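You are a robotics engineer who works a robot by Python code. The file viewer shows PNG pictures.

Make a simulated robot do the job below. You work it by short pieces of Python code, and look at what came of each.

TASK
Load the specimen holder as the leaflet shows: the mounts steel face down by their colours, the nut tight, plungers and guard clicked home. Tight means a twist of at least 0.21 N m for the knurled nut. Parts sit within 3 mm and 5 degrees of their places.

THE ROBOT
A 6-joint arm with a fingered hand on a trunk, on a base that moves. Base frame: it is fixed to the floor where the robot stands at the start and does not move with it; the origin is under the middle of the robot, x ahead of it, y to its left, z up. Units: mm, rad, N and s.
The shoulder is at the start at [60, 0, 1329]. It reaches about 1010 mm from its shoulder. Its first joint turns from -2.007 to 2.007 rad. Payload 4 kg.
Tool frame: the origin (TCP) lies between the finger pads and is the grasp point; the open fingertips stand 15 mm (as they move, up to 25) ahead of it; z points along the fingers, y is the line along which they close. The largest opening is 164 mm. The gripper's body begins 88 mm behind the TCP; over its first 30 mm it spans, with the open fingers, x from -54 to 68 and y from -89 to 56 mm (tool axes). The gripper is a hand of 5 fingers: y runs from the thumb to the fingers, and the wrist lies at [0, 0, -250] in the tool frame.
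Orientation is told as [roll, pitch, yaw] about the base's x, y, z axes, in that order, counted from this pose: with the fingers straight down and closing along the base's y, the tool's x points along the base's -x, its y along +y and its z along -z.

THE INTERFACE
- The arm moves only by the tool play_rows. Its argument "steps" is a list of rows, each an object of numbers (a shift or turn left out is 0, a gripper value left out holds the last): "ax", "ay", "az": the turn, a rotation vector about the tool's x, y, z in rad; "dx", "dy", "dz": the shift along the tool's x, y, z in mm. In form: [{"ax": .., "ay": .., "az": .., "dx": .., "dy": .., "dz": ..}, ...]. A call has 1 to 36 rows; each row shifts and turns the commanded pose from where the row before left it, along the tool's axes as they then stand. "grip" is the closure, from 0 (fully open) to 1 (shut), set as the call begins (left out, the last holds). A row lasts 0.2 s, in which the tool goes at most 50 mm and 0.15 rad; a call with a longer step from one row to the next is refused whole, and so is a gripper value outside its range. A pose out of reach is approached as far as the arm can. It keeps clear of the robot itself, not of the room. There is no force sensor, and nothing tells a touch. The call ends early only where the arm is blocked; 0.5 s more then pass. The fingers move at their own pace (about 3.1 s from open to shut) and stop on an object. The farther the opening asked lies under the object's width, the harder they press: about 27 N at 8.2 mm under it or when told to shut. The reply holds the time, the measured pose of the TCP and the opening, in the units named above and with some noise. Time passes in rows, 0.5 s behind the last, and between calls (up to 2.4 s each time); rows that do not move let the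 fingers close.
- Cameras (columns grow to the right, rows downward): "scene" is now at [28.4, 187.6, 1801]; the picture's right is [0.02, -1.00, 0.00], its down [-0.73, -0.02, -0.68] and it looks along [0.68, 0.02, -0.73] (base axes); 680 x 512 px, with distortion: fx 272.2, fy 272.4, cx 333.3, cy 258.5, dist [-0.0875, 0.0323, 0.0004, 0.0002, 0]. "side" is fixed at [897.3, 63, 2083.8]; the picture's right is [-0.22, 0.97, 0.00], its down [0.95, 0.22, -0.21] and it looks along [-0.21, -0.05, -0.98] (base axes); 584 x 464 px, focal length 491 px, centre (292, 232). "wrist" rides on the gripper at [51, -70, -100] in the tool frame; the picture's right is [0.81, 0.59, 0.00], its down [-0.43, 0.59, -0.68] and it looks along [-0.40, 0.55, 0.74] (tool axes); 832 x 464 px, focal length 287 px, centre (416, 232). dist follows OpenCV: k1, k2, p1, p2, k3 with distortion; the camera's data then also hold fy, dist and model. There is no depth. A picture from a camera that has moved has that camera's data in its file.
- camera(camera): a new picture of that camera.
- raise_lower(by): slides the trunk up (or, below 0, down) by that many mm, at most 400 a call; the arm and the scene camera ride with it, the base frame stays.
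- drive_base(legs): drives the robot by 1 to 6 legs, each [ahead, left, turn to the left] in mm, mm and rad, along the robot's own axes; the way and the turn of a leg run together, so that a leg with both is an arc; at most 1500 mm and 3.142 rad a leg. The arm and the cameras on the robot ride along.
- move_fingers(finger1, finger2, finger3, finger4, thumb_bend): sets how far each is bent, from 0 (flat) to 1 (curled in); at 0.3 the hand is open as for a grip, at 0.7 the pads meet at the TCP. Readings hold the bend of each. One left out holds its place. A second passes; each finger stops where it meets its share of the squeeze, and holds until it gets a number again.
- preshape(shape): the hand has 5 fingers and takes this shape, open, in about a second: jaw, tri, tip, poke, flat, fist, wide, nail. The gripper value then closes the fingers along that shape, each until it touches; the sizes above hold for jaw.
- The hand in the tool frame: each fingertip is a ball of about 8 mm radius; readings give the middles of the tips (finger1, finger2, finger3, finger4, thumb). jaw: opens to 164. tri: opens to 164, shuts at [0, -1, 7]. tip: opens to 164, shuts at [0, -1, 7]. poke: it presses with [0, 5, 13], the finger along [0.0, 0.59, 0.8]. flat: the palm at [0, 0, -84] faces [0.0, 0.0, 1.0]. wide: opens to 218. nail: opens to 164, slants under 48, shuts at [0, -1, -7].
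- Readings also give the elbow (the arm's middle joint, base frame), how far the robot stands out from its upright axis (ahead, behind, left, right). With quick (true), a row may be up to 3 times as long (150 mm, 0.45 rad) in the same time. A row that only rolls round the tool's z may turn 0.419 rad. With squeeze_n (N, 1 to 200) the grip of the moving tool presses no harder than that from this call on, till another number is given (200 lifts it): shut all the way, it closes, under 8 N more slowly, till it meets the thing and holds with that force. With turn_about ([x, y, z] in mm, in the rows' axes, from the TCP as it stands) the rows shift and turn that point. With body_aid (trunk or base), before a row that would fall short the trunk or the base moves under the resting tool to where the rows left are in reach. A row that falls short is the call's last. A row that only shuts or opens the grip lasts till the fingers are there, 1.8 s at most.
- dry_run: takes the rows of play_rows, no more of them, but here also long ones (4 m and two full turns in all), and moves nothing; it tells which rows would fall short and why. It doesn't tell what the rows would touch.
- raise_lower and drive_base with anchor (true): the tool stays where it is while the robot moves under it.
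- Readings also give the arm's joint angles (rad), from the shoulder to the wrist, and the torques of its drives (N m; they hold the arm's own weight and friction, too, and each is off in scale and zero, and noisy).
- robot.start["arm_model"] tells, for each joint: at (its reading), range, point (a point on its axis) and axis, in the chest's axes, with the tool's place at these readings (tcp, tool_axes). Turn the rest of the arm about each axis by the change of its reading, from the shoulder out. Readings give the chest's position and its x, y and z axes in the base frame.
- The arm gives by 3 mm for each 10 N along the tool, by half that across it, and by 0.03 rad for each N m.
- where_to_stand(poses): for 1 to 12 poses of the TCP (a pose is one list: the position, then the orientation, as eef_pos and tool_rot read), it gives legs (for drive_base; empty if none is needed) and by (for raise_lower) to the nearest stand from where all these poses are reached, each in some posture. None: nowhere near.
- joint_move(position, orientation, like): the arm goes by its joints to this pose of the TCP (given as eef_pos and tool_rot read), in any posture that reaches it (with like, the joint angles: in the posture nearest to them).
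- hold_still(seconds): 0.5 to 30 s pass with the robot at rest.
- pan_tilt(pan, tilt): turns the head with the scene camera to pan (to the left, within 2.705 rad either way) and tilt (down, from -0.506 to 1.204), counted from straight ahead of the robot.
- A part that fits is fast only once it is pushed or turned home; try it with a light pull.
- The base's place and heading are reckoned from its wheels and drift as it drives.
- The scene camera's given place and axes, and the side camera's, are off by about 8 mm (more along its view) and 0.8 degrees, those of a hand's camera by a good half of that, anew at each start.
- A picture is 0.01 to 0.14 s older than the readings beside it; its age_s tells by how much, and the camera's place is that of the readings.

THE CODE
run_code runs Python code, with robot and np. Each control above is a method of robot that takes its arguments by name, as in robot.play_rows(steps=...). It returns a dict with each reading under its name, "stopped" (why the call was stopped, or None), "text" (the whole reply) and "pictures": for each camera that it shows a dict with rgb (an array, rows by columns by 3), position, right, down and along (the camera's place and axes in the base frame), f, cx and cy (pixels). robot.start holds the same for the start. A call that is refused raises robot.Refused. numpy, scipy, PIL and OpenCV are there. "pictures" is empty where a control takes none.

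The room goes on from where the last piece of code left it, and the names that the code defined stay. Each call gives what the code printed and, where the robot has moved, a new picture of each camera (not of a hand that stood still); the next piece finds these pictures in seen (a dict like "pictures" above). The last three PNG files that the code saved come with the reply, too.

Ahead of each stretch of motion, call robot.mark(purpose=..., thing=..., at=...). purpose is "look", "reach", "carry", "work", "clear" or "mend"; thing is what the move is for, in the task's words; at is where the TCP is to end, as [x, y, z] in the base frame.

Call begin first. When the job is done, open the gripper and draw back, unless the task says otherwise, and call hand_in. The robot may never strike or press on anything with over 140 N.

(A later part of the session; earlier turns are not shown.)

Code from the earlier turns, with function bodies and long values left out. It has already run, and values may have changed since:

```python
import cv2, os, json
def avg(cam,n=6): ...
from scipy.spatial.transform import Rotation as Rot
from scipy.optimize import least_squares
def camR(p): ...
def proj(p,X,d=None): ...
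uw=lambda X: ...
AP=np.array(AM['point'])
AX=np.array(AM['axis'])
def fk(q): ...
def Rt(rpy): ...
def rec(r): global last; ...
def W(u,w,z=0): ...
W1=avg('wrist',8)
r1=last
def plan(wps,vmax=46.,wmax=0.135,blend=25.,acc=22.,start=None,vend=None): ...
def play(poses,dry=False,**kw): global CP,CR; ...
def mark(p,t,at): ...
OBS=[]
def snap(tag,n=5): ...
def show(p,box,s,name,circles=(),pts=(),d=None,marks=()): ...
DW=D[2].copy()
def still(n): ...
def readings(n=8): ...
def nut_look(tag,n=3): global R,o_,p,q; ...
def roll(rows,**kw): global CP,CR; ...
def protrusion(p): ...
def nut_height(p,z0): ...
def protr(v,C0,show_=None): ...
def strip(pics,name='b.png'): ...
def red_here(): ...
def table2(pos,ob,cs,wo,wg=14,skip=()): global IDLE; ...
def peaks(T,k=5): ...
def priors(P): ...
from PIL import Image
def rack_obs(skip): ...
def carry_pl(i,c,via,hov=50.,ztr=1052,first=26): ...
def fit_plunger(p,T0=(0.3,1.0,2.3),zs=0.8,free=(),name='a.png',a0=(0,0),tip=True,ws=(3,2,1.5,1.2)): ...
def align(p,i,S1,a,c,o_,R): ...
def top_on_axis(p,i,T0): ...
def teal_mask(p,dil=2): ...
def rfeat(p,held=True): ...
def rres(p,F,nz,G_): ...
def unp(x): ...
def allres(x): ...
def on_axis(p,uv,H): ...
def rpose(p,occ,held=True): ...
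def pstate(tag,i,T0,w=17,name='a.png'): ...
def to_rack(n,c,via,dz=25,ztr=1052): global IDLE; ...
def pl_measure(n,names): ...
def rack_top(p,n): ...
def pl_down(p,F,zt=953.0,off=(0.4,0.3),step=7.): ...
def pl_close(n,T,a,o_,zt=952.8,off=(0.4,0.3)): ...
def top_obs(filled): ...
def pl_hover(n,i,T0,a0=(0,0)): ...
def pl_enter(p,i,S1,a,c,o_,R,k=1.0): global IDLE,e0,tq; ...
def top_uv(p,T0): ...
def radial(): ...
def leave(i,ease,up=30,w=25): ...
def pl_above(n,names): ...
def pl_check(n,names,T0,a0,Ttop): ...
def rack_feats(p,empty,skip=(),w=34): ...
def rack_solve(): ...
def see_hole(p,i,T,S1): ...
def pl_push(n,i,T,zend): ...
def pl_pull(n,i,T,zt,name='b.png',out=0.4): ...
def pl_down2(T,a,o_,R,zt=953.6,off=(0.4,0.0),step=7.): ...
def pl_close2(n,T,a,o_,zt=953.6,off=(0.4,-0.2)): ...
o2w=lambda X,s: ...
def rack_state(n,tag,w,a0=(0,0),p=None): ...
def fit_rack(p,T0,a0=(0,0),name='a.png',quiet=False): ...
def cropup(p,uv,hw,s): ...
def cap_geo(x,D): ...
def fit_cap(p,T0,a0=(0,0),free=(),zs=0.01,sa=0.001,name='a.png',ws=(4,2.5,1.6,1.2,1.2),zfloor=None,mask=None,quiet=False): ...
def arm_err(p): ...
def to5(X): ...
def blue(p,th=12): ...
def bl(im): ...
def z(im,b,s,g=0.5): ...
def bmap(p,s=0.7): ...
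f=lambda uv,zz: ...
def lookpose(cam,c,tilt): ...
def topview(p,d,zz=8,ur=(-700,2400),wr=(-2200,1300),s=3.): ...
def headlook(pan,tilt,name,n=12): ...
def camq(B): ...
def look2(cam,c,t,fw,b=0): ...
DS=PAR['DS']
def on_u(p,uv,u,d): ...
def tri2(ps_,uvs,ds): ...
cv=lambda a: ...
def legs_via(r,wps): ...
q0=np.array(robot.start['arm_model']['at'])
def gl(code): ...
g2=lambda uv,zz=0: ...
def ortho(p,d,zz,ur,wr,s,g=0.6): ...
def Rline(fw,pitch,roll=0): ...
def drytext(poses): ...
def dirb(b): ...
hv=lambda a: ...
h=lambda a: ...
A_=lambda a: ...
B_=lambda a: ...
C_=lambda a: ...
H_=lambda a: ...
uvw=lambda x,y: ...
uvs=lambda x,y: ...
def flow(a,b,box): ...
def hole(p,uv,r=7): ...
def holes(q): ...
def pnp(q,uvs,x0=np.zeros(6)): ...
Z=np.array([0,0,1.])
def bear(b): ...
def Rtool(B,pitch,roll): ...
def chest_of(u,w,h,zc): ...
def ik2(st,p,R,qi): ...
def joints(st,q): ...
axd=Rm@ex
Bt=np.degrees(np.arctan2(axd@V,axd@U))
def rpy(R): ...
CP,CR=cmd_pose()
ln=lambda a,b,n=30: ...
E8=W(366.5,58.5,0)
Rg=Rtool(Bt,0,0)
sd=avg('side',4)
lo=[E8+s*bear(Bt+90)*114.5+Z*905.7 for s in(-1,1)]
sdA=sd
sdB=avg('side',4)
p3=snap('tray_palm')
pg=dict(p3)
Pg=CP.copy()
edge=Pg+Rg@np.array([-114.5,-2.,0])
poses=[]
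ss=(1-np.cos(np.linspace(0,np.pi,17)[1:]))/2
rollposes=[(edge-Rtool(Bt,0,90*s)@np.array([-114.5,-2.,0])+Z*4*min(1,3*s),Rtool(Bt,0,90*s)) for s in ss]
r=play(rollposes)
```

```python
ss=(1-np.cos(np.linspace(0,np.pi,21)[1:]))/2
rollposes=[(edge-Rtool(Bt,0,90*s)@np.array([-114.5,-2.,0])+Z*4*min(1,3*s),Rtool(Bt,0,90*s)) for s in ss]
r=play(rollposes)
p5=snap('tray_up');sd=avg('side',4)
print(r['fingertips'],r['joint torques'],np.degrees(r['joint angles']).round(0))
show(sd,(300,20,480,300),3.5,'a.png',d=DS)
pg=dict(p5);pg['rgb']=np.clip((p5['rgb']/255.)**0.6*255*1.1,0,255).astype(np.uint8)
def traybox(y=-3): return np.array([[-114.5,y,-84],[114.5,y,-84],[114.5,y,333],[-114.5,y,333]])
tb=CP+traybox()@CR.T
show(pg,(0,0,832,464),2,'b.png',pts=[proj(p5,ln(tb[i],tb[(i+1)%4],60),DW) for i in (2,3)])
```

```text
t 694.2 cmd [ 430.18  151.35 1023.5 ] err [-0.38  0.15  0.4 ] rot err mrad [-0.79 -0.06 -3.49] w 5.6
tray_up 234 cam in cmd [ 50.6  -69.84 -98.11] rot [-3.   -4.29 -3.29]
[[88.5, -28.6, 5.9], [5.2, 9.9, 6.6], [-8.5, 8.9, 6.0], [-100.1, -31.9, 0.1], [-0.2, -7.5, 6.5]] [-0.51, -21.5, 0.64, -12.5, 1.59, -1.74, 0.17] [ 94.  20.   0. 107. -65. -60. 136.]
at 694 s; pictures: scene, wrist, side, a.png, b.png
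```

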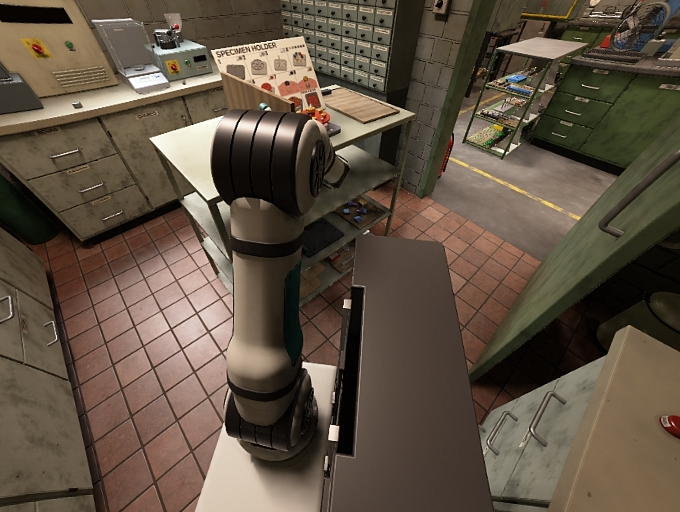

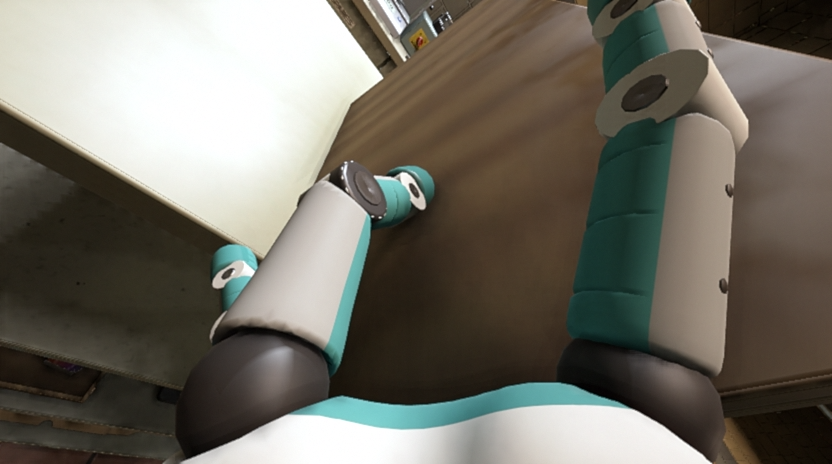

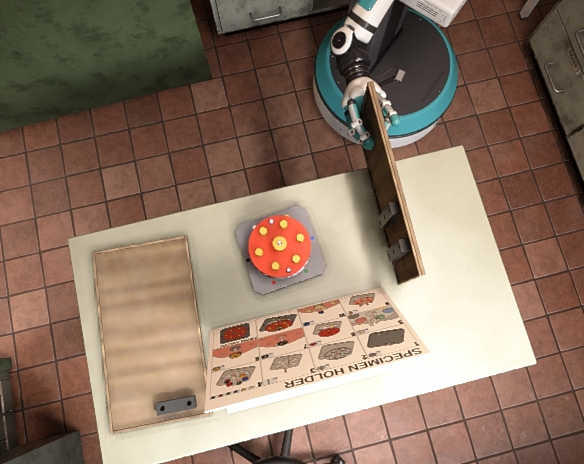

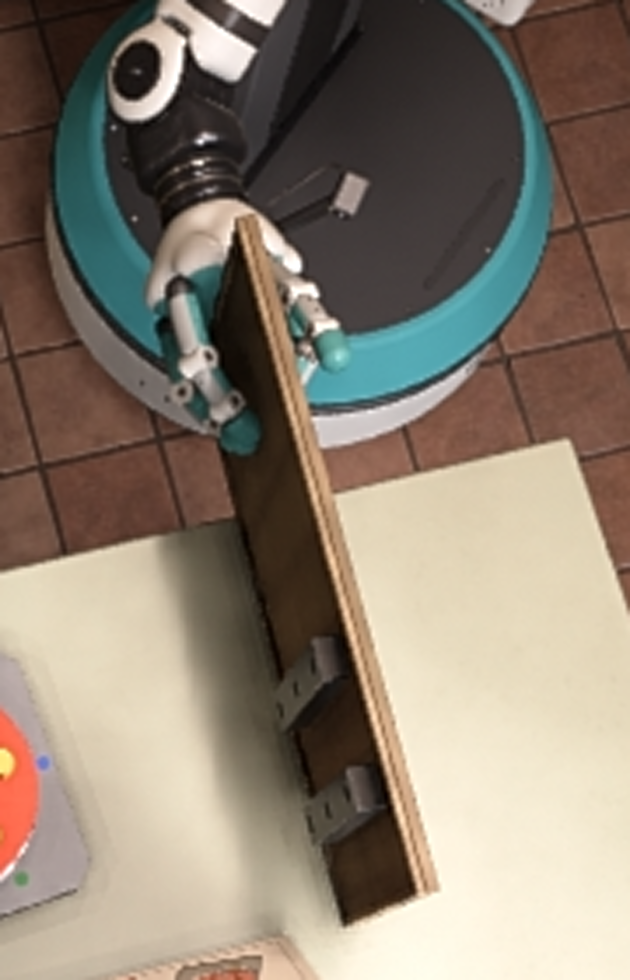

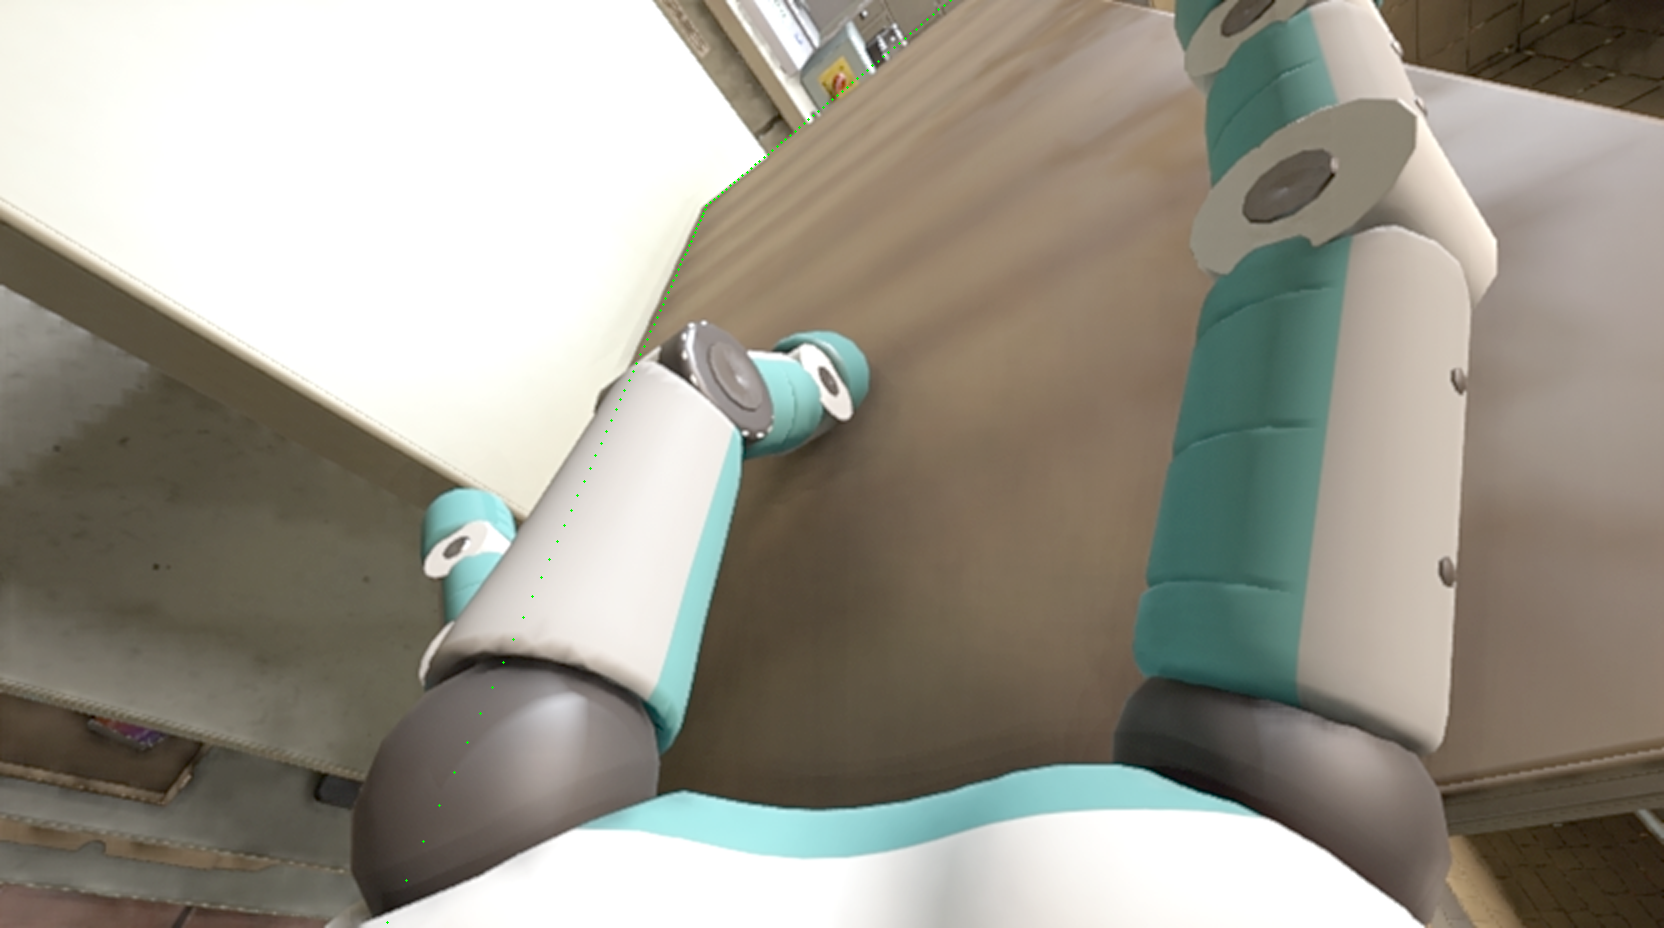

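```python
r=play(plan([(CP+Z*40,CR)],vmax=14,acc=5))
p6=snap('tray_lift');print(r['fingertips'],r['joint torques'])
def cmp(ps,box,s,name):
    ims=[]
    for q in ps:
        x0,y0,x1,y1=box;ims.append(cv2.resize(np.ascontiguousarray(q['rgb'][y0:y1,x0:x1]).astype(np.uint8),None,fx=s,fy=s,interpolation=cv2.INTER_CUBIC))
    Image.fromarray(np.hstack(ims)).save(name)
cmp([p5,p6],(300,30,440,190),5,'a.png');cmp([p5,p6],(700,340,832,450),5,'b.png')
```

```text
t 696.0 cmd [ 430.18  151.35 1063.5 ] err [ 0.52 -0.45  0.1 ] rot err mrad [0.29 3.79 0.32] w 5.7
tray_lift 235 cam in cmd [ 51.8  -68.26 -99.21] rot [-0.88 -7.77  2.57]
[[88.5, -28.6, 5.9], [4.6, 10.6, 7.2], [-9.2, 8.3, 6.8], [-100.1, -31.9, 0.1], [-0.2, -7.5, 6.5]] [1.84, -22.82, 0.69, -15.29, 2.88, -2.43, 0.06]
at 696 s; pictures: scene, wrist, side, a.png, b.png
```

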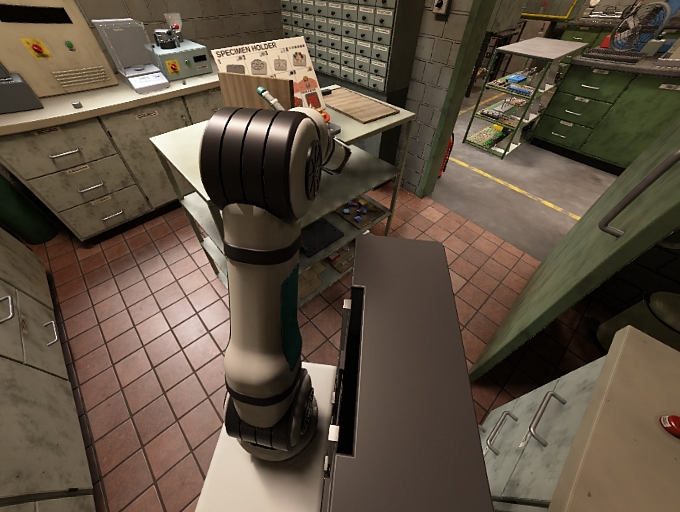

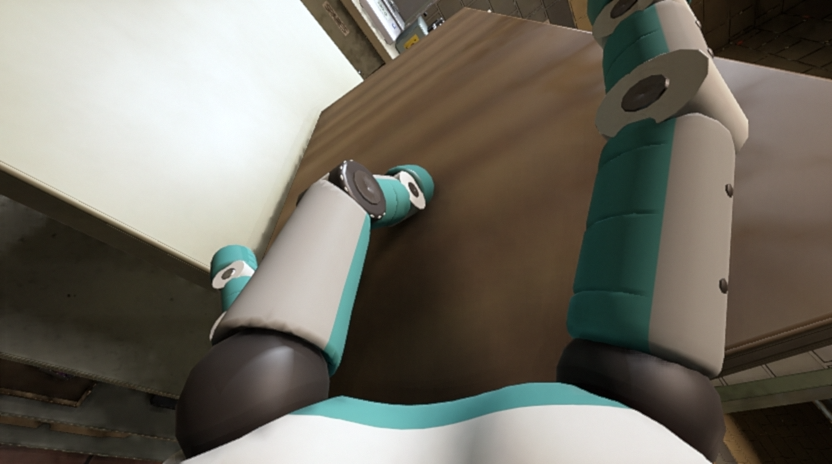

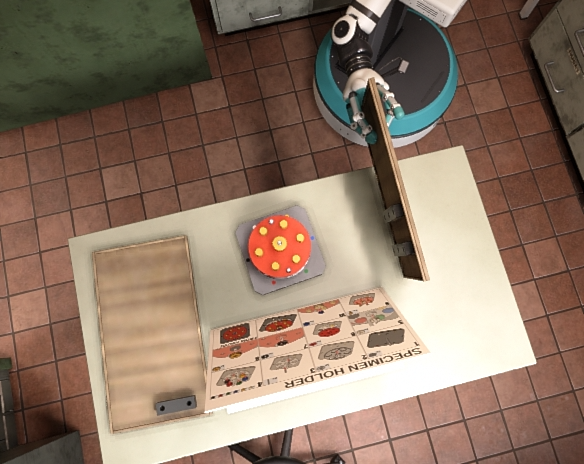

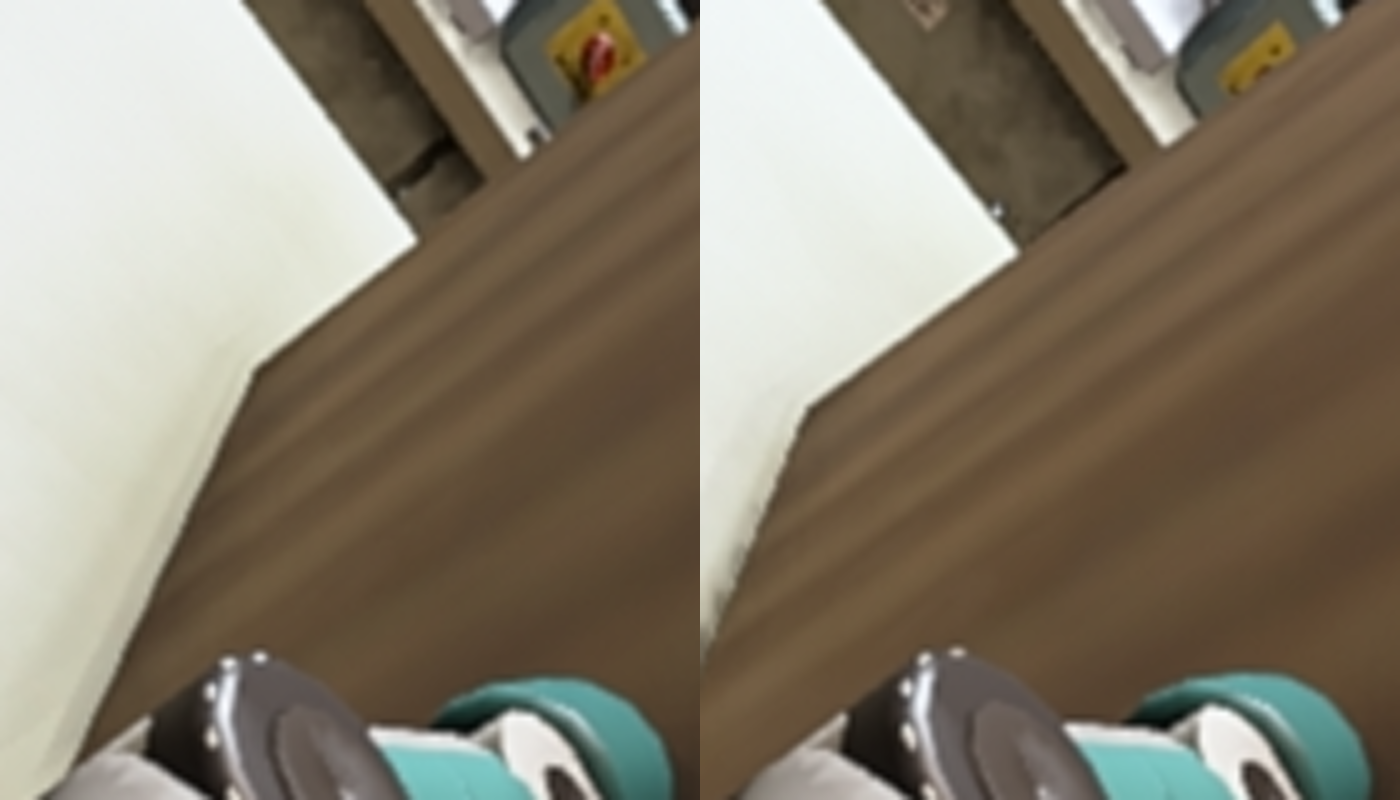

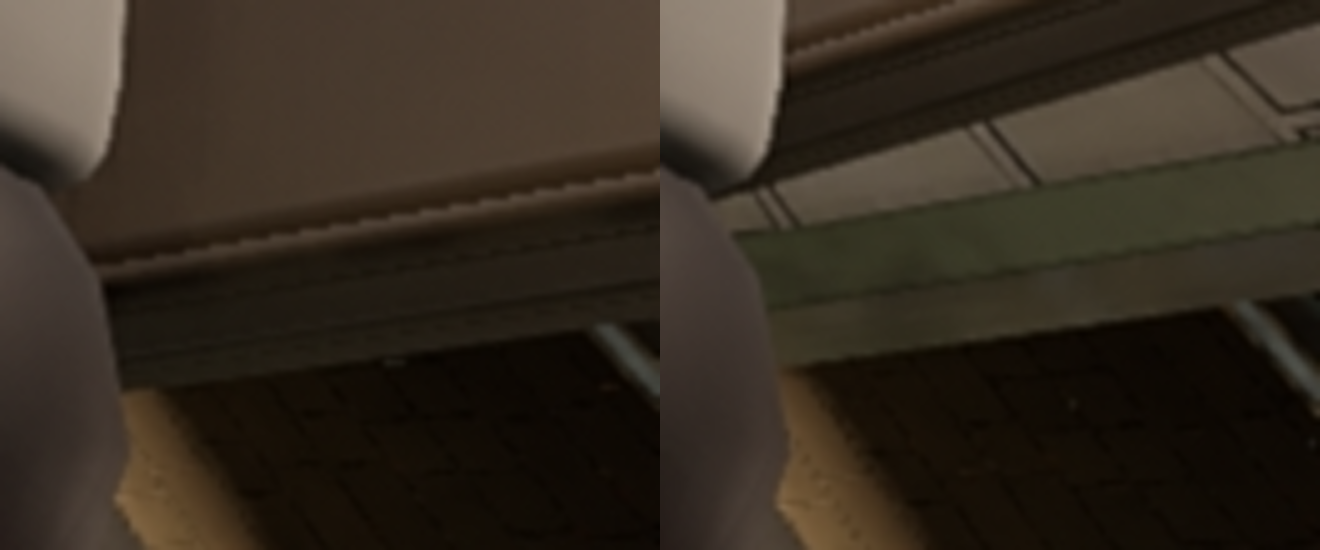

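```python
from scipy.ndimage import map_coordinates
RCT=Rt(r1['tool_rot']).T@camR(W1)   # wrist camera axes in the tool frame
def toolcam(p):
    return dict(position=np.array([51,-70,-100.]),right=RCT[:,0],down=RCT[:,1],along=RCT[:,2],f=p['f'],cx=p['cx'],cy=p['cy'],rgb=p['rgb'])
TB=traybox(0)
def tray_pts(x,P=TB):
    "x: shift x,y,z and turn about the pinch (tool frame); P in the tray's frame, underside y=0"
    c=np.array([0,0,7.]);return (P-c)@Rot.from_rotvec(x[3:]).as_matrix().T+c+x[:3]
def edge_meas(tc,a,b,ts,wid):
    g=tc['rgb'].astype(np.float32);out=[]
    for t in ts:
        X=a+(b-a)*t;uv=proj(tc,X,DW)[0];d=proj(tc,X+(b-a)*1e-3,DW)[0]-uv;d/=np.linalg.norm(d);n=np.array([-d[1],d[0]])
        if not(3<uv[0]<829 and 3<uv[1]<461): continue
        s=np.arange(-wid,wid+.01,0.25);Q=uv-0.5+s[:,None]*n
        pr=np.stack([np.mean([map_coordinates(g[:,:,k],[Q[:,1]+o*d[1],Q[:,0]+o*d[0]],order=1,mode='nearest') for o in(-2,-1,0,1,2)],0) for k in range(3)],1)
        gr=np.linalg.norm(pr[4:]-pr[:-4],axis=1);k=gr.argmax()
        if gr[k]>4: out.append(uv+n*s[k+2])
    return out
def tray_fit(p,x0,ws=(6,3,2),name='a.png',extra=None):
    tc=toolcam(p);x=np.array(x0,float)
    E=[(2,3,np.linspace(0.03,0.97,24)),(3,0,np.linspace(0.02,0.45,14)),(2,1,np.r_[np.linspace(0.05,0.6,10),np.linspace(0.77,0.84,6)])]
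    for wid in ws:
        B=tray_pts(x);M=[(i,j,np.array(edge_meas(tc,B[i],B[j],ts,wid))) for i,j,ts in E]
        if extra is not None: M+=[(0,1,np.array(extra))]
        def res(x):
            B=tray_pts(x);rr=[(x[:3]-[0,-3,0])/[4,0.7,4],x[3:]/[0.03,0.3,0.05]]
            for i,j,m in M:
                if len(m)==0: continue
                a,b=proj(tc,[B[i],B[i]+(B[j]-B[i])*0.6],DW) if (i,j)!=(0,1) else proj(tc,[(B[0]+B[1])/2,B[1]*0.8+B[0]*0.2],DW)
                d=(b-a)/np.linalg.norm(b-a);rr.append(((m-a)@[-d[1],d[0]])/0.4)
            return np.concatenate(rr)
        s=least_squares(res,x,x_scale=[1,1,1,.01,.01,.01],loss='cauchy');x=s.x
    B=tray_pts(x);pg=dict(tc);pg['rgb']=np.clip((p['rgb']/255.)**0.6*255*1.1,0,255).astype(np.uint8)
    show(pg,(0,0,832,464),2,name,pts=[proj(tc,ln(B[i],B[(i+1)%4],60),DW) for i in (1,2,3)]+[proj(tc,ln(B[0]*.3+B[1]*.7,B[1],20),DW)])
    print('tray in hand',x[:3].round(1),np.degrees(x[3:]).round(2),'median res',np.median(np.abs(s.fun[6:])).round(2),'tip',B[3].round(1));return x
x5=tray_fit(p5,[0,-3,0,0,0,0],name='b.png')
x6=tray_fit(p6,[0,-3,0,0,np.radians(-6.5),0],ws=(12,6,3,2))
for x_,q in ((x5,p5),(x6,p6)):
    o=np.array(q['read']['eef_pos']);R=Rt(q['read']['tool_rot']);print([uw(o+R@b).round(1) for b in tray_pts(x_)[[3,0]]])
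```

```text
tray in hand [ 4.2 -4.2  6.4] [-0.51 -1.36  2.08] median res 0.36 tip [-118.    -5.6  336.6]
tray in hand [-1.6 -4.2  1.8] [ 1.59 -6.95  5.39] median res 0.31 tip [-153.7  -25.6  318.3]
[array([788.5, -60. , 905.8]), array([371.8, -48.4, 915.9])]
[array([770.6, -39. , 908.9]), array([356.8, -46.6, 960.1])]
at 696 s; pictures: b.png, a.png
```

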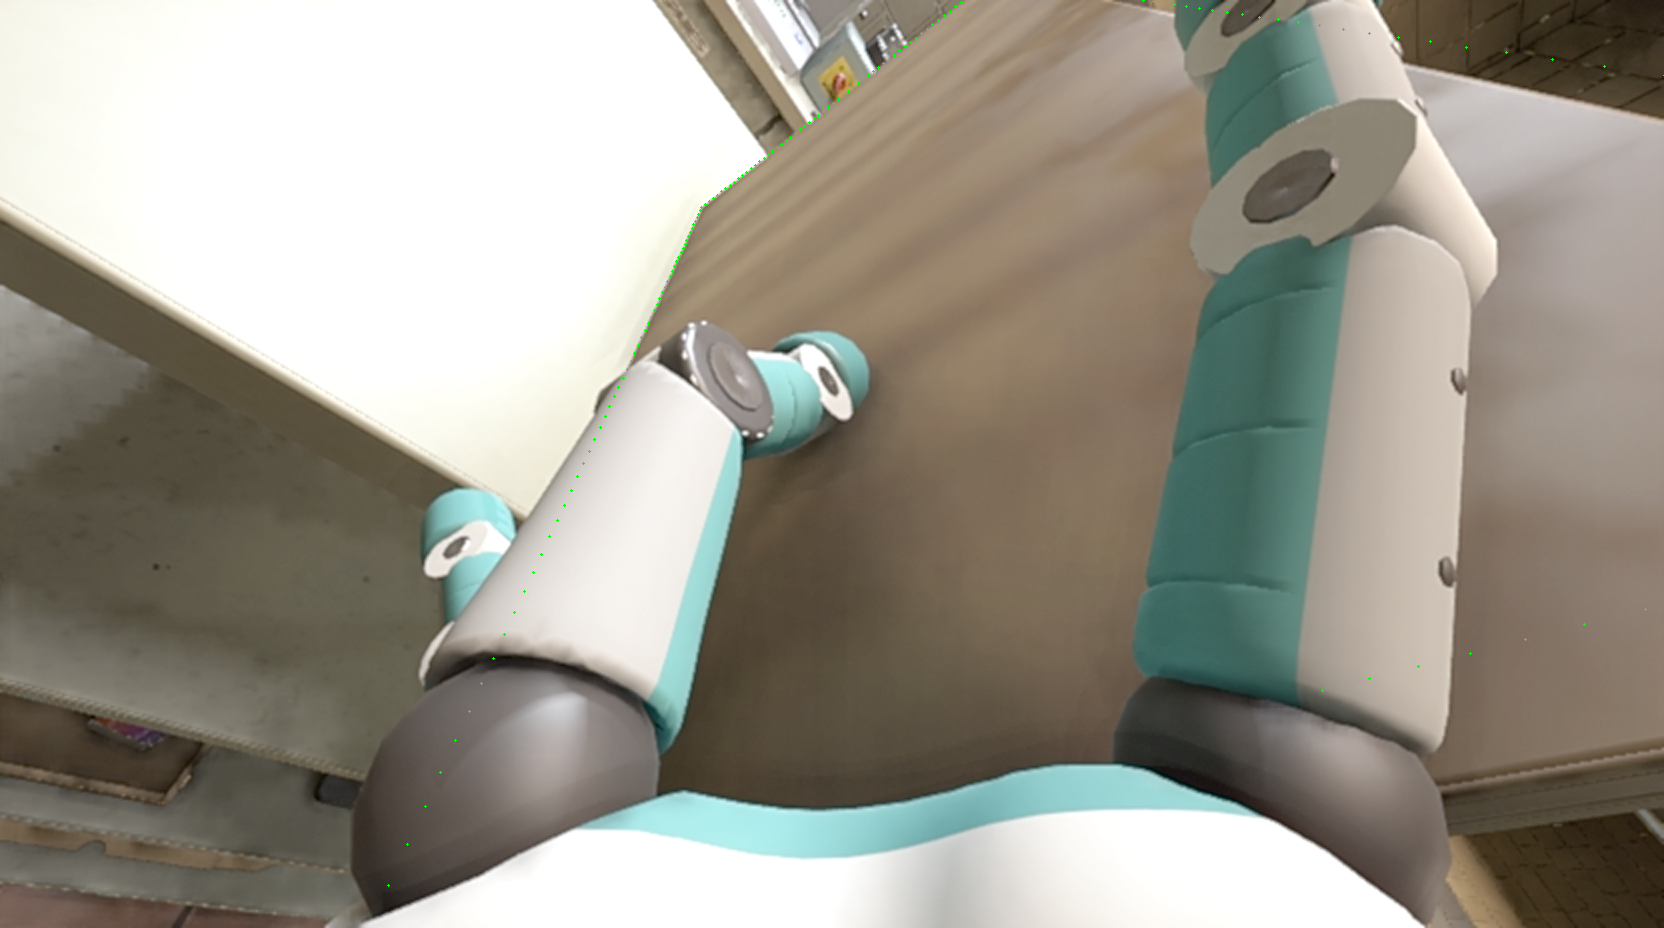

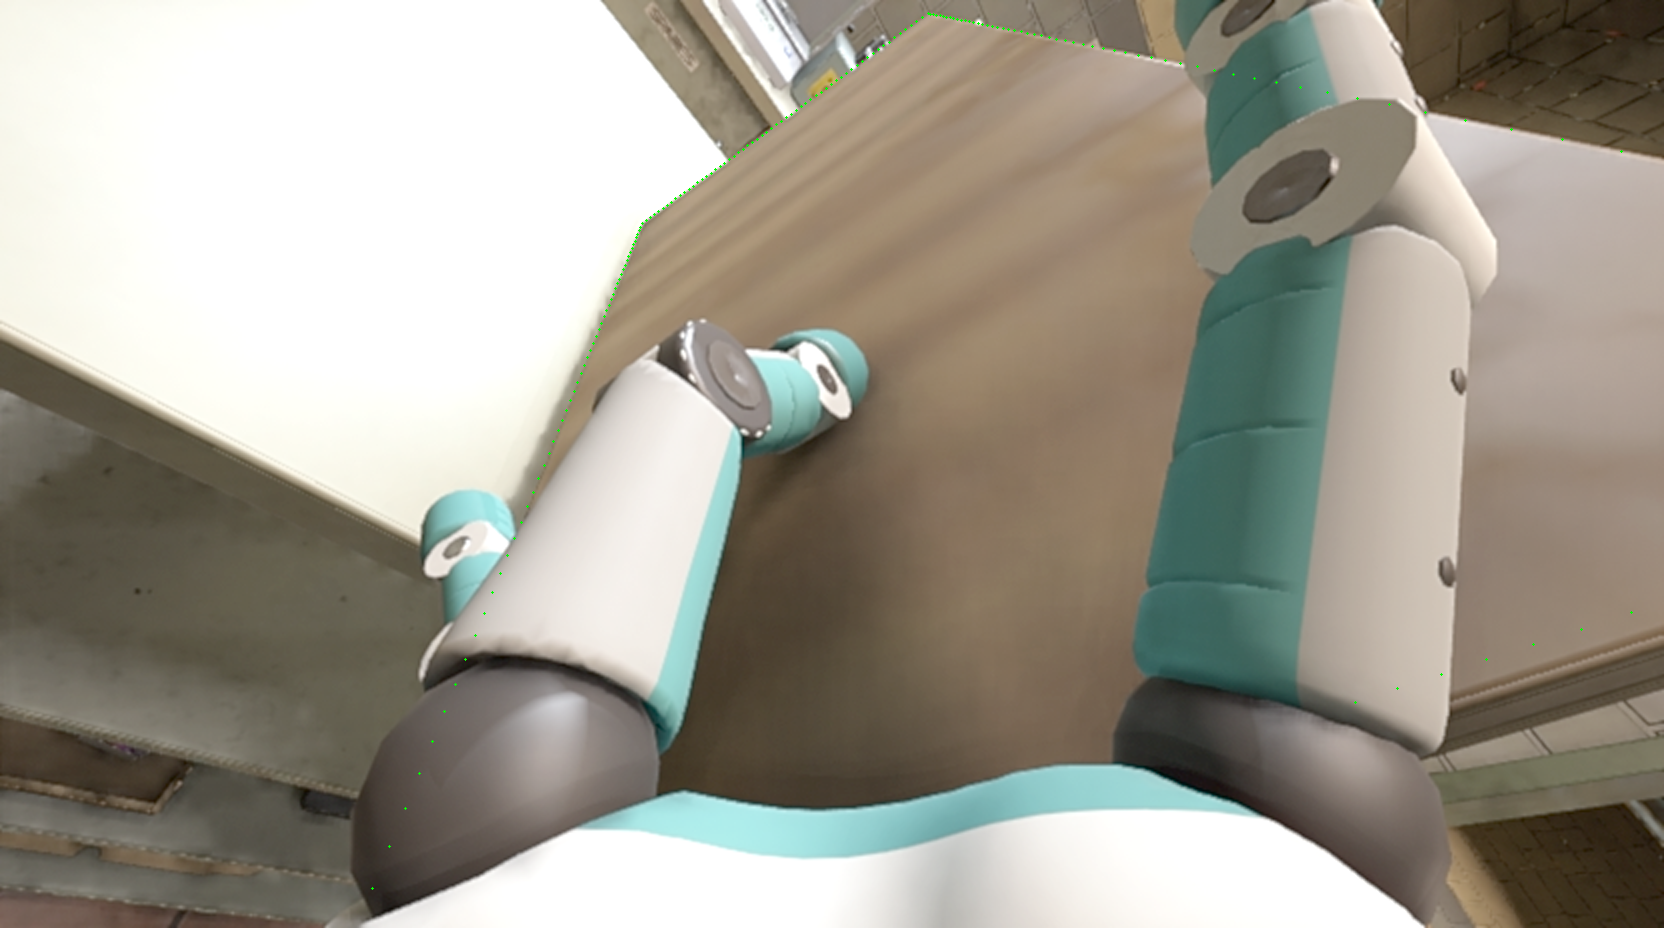

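```python
def axes(q):
    out=[];pts=[]
    for j in range(7):
        a=AX[j]/max(np.linalg.norm(AX[j]),1e-9);p=AP[j].copy()
        for i in range(j-1,-1,-1):
            if i==2: continue
            M=Rot.from_rotvec(AX[i]/np.linalg.norm(AX[i])*(q[i]-q0[i])).as_matrix();a=M@a;p=AP[i]+M@(p-AP[i])
        out.append(a);pts.append(p)
    return np.array(out),np.array(pts)
def wrist_moment(rd):
    q=np.array(rd['joint angles']);A,P_=axes(q);p,R=fk(q);e=np.cross(R[:,2],[0,0,-1.])
    j=np.array([A[4]@e,A[5]@e]);t=np.array(rd['joint torques'])[4:6]
    return (-t/j).round(2),round(-(j@t)/(j@j),2)
for i in range(230,236): print(OBS[i]['tag'],wrist_moment(OBS[i]['read']))
```

```text
tray_end (array([1.51, 1.36]), np.float64(1.38))
tray_end2 (array([1.31, 1.26]), np.float64(1.26))
tray_palm (array([2. , 1.3]), np.float64(1.39))
tray_grip (array([1.55, 0.87]), np.float64(0.96))
tray_up (array([2.53, 2.52]), np.float64(2.52))
tray_lift (array([4.3 , 3.94]), np.float64(4.13))
at 696 s; pictures: none, as the robot has not moved
```

```python
r=play(plan([(CP+Z*25,CR)],vmax=10,acc=5))
p7=snap('tray_lift2');x7=tray_fit(p7,x6,ws=(14,8,4,2));print(wrist_moment(r),r['fingertips'])
o=np.array(r['eef_pos']);R=Rt(r['tool_rot']);print(uw(o+R@tray_pts(x7)[3]).round(1))
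```

```text
t 697.5 cmd [ 430.18  151.35 1088.5 ] err [ 0.12 -0.25 -0.2 ] rot err mrad [-0.36  4.78 -1.49] w 5.0
tray_lift2 236 cam in cmd [ 52.   -69.56 -99.36] rot [ 1.74 -9.11  2.4 ]
tray in hand [-0.3 -3.7  1.1] [ 1.53 -7.61  5.27] median res 0.12 tip [-156.   -24.7  315.8]
(array([4.49, 4.05]), np.float64(4.31)) [[88.5, -28.6, 5.9], [4.6, 10.6, 7.2], [-9.2, 8.3, 6.8], [-100.1, -31.9, 0.1], [-0.2, -7.5, 6.5]]
[767.7 -40.1 930.9]
at 697 s; pictures: scene, wrist, side, a.png
```

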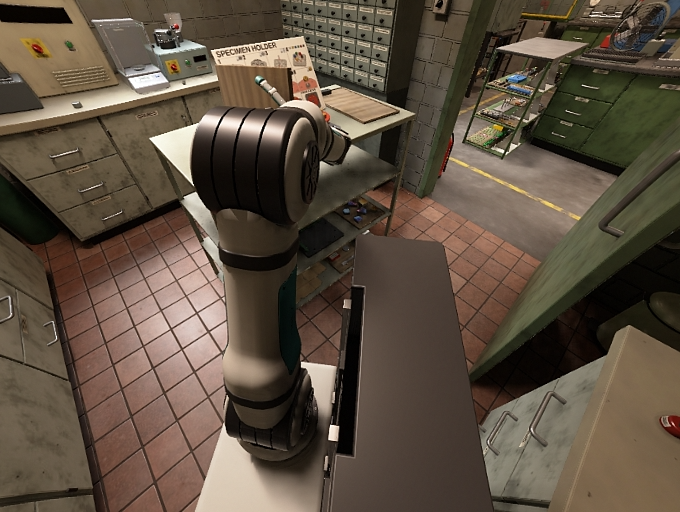

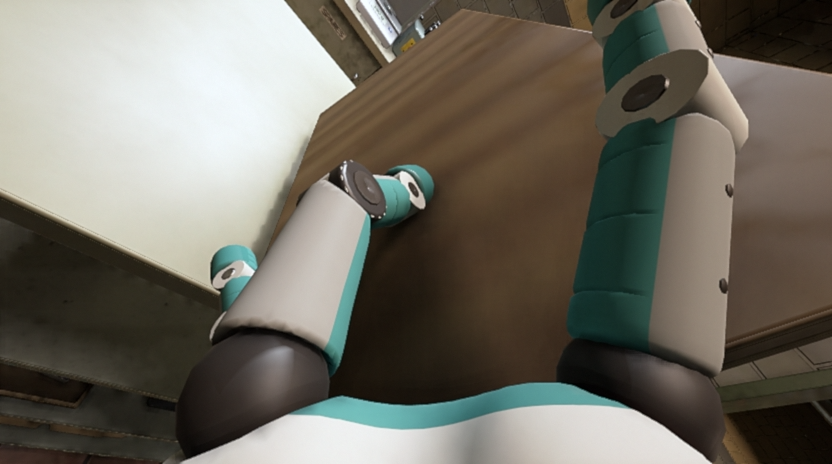

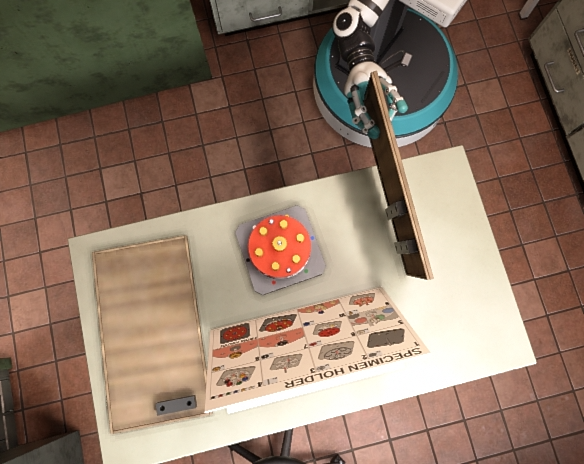

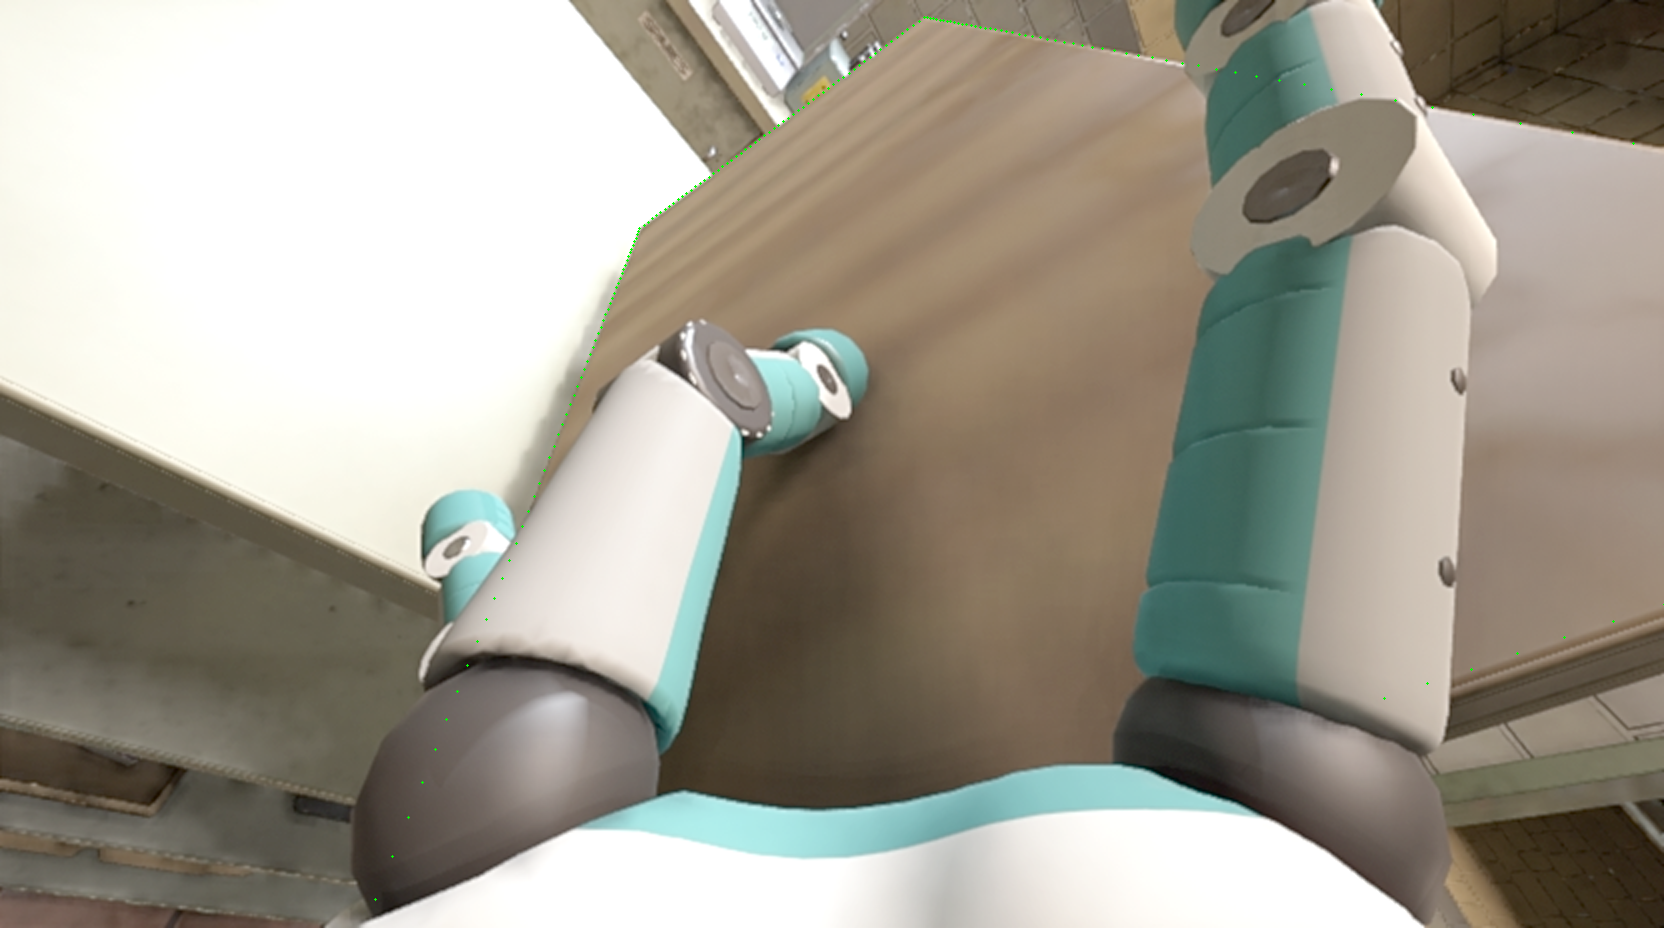

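```python
r=rec(robot.hold_still(seconds=6))
p8=snap('tray_hold');x8=tray_fit(p8,x7,ws=(10,5,3,2));print(wrist_moment(r),r['fingertips'])
```

```text
tray_hold 237 cam in cmd [ 52.   -69.56 -99.36] rot [ 1.72 -8.8   2.81]
tray in hand [-5.1 -2.2 -5.9] [ 1.19 -6.58  2.21] median res 0.59 tip [-156.   -14.   311.7]
(array([4.33, 3.92]), np.float64(4.17)) [[88.5, -28.6, 5.9], [6.1, 8.6, 6.7], [-6.8, 9.7, 6.3], [-100.1, -31.9, 0.1], [0.7, -9.2, 5.7]]
at 703 s; pictures: scene, wrist, side, a.png
```

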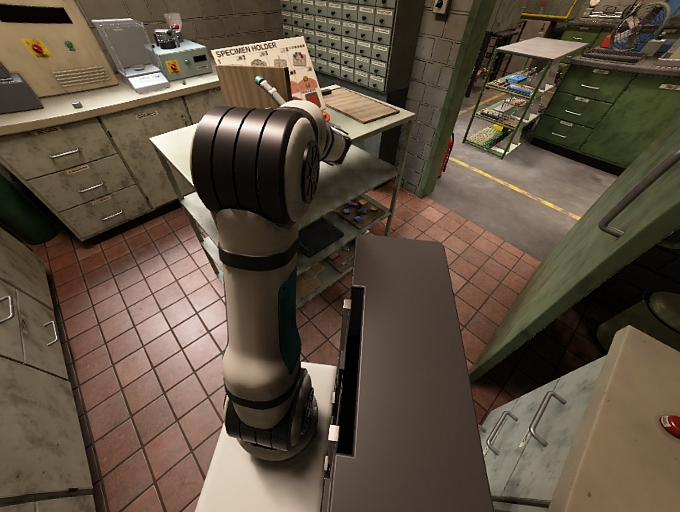

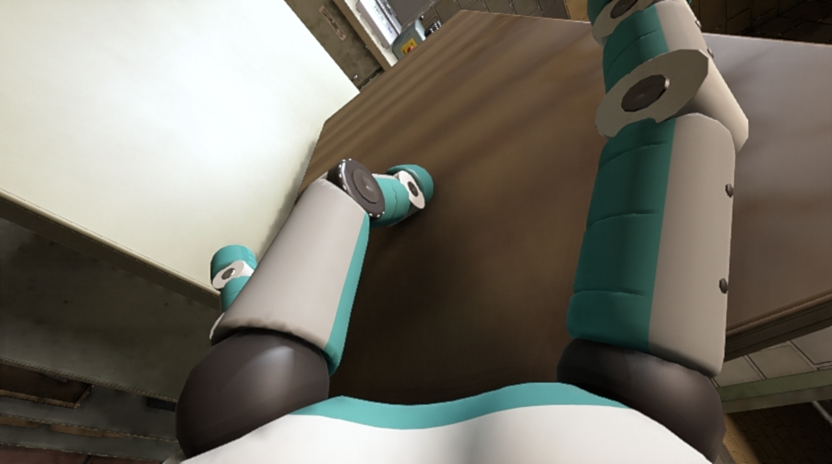

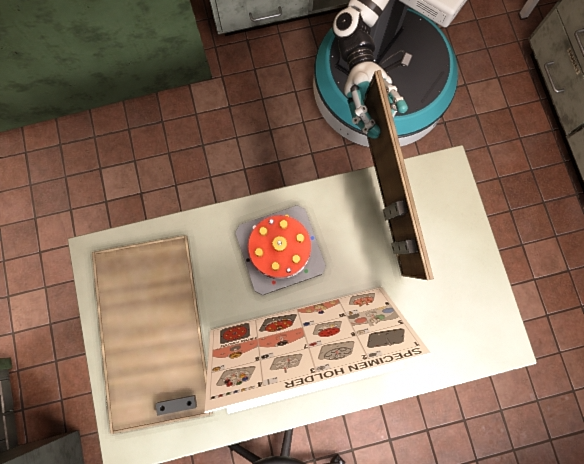

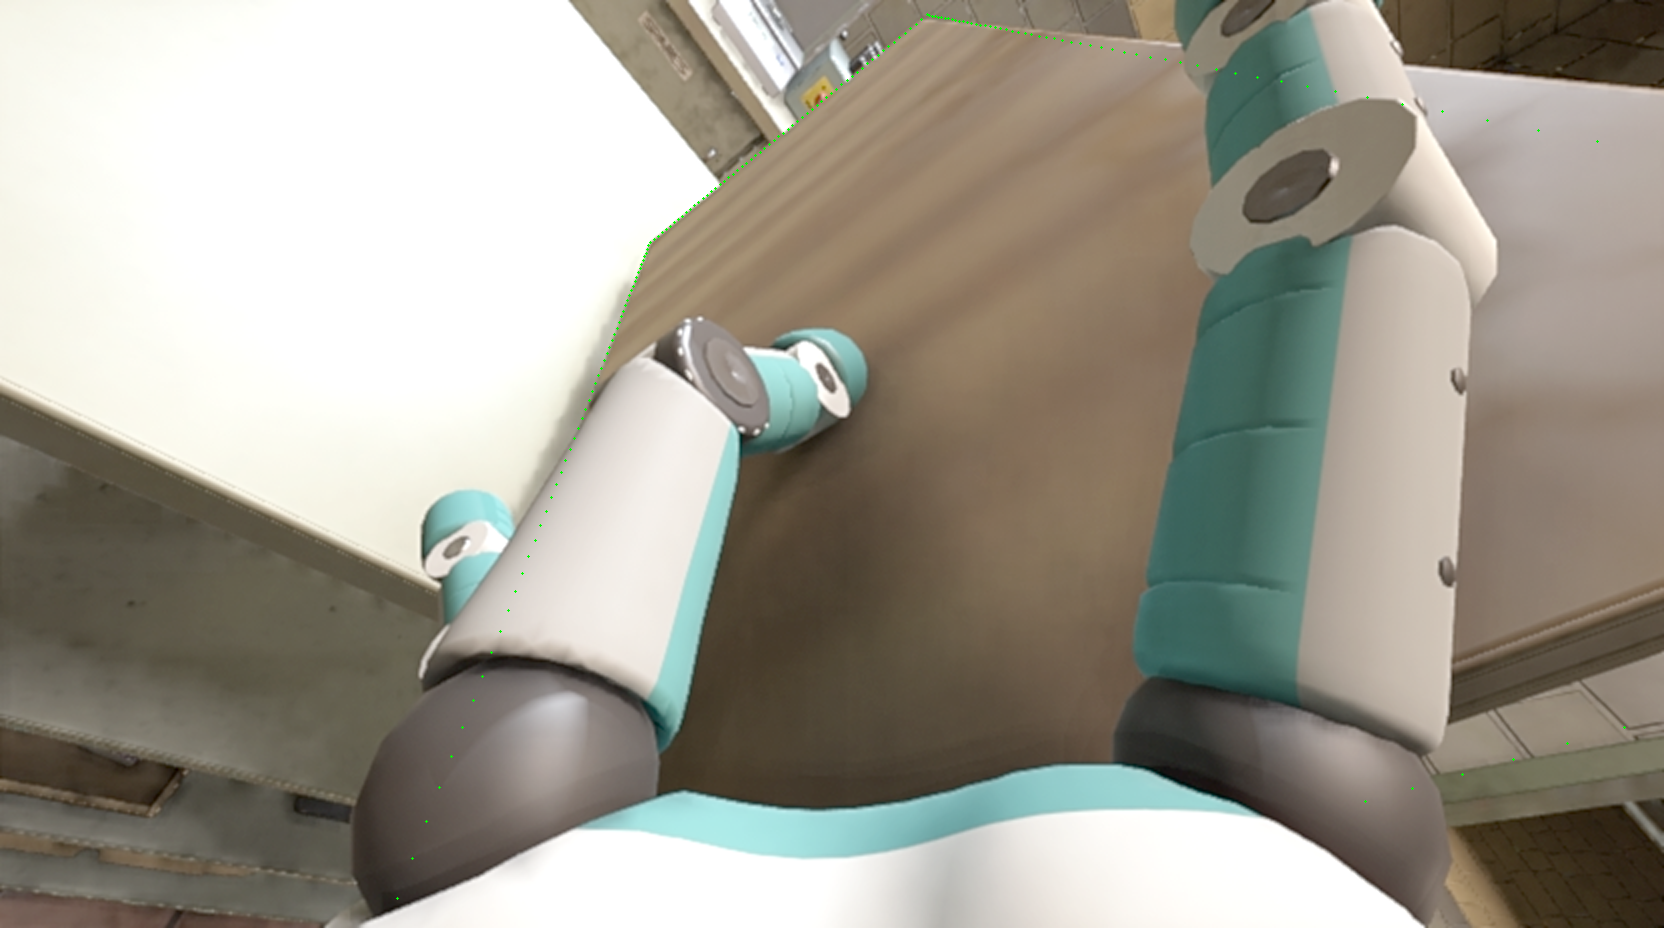

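```python
def near_edge(p):
    g=cv2.GaussianBlur(p['rgb'].astype(np.float32).sum(2),(0,0),0.8);out=[]
    for x in range(740,828,12):
        col=g[240:440,x-1:x+2].mean(1);d=col[2:]-col[:-2];k=d.argmin();out.append((x+0.5,240+k+1.5))
    return out
def tray_fit2(p,x0,name='a.png'):
    best=None
    for dz in (0,-0.05,0.05,-0.1):
        x=np.array(x0,float);x[5]+=dz
        import io,contextlib
        with contextlib.redirect_stdout(io.StringIO()):
            x=tray_fit(p,x,ws=(14,8,4,2),name='tmp.jpg')
        tc=toolcam(p);B=tray_pts(x);sc_=0
        for i,j,ts in [(2,3,np.linspace(0.03,0.97,24)),(3,0,np.linspace(0.02,0.45,14)),(2,1,np.r_[np.linspace(0.05,0.6,10),np.linspace(0.77,0.84,6)])]:
            m=np.array(edge_meas(tc,B[i],B[j],ts,3))
            if len(m):
                a,b=proj(tc,[B[i],B[i]+(B[j]-B[i])*0.6],DW);d=(b-a)/np.linalg.norm(b-a);sc_+=(np.abs((m-a)@[-d[1],d[0]])<0.6).sum()
        if best is None or sc_>best[0]: best=(sc_,x)
    print('inliers',best[0]);return tray_fit(p,best[1],ws=(2,),name=name)
print(near_edge(p7),near_edge(p8))
x8=tray_fit2(p8,x7)
x5=tray_fit2(p5,[0,-3,0,0,0,0],name='b.png')
```

```text
[(740.5, np.float64(342.5)), (752.5, np.float64(338.5)), (764.5, np.float64(408.5)), (776.5, np.float64(406.5)), (788.5, np.float64(405.5)), (800.5, np.float64(403.5)), (812.5, np.float64(318.5)), (824.5, np.float64(315.5))] [(740.5, np.float64(411.5)), (752.5, np.float64(409.5)), (764.5, np.float64(408.5)), (776.5, np.float64(406.5)), (788.5, np.float64(404.5)), (800.5, np.float64(403.5)), (812.5, np.float64(402.5)), (824.5, np.float64(416.5))]
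inliers 44
tray in hand [-0.4 -4.1  2.1] [ 0.67 -7.92  2.35] median res 0.39 tip [-158.5  -13.4  316.2]
inliers 37
tray in hand [ 0.6 -3.   0.2] [-0.15 -0.4   2.04] median res 0.07 tip [-116.1   -6.3  332.4]
at 703 s; pictures: a.png, b.png
```

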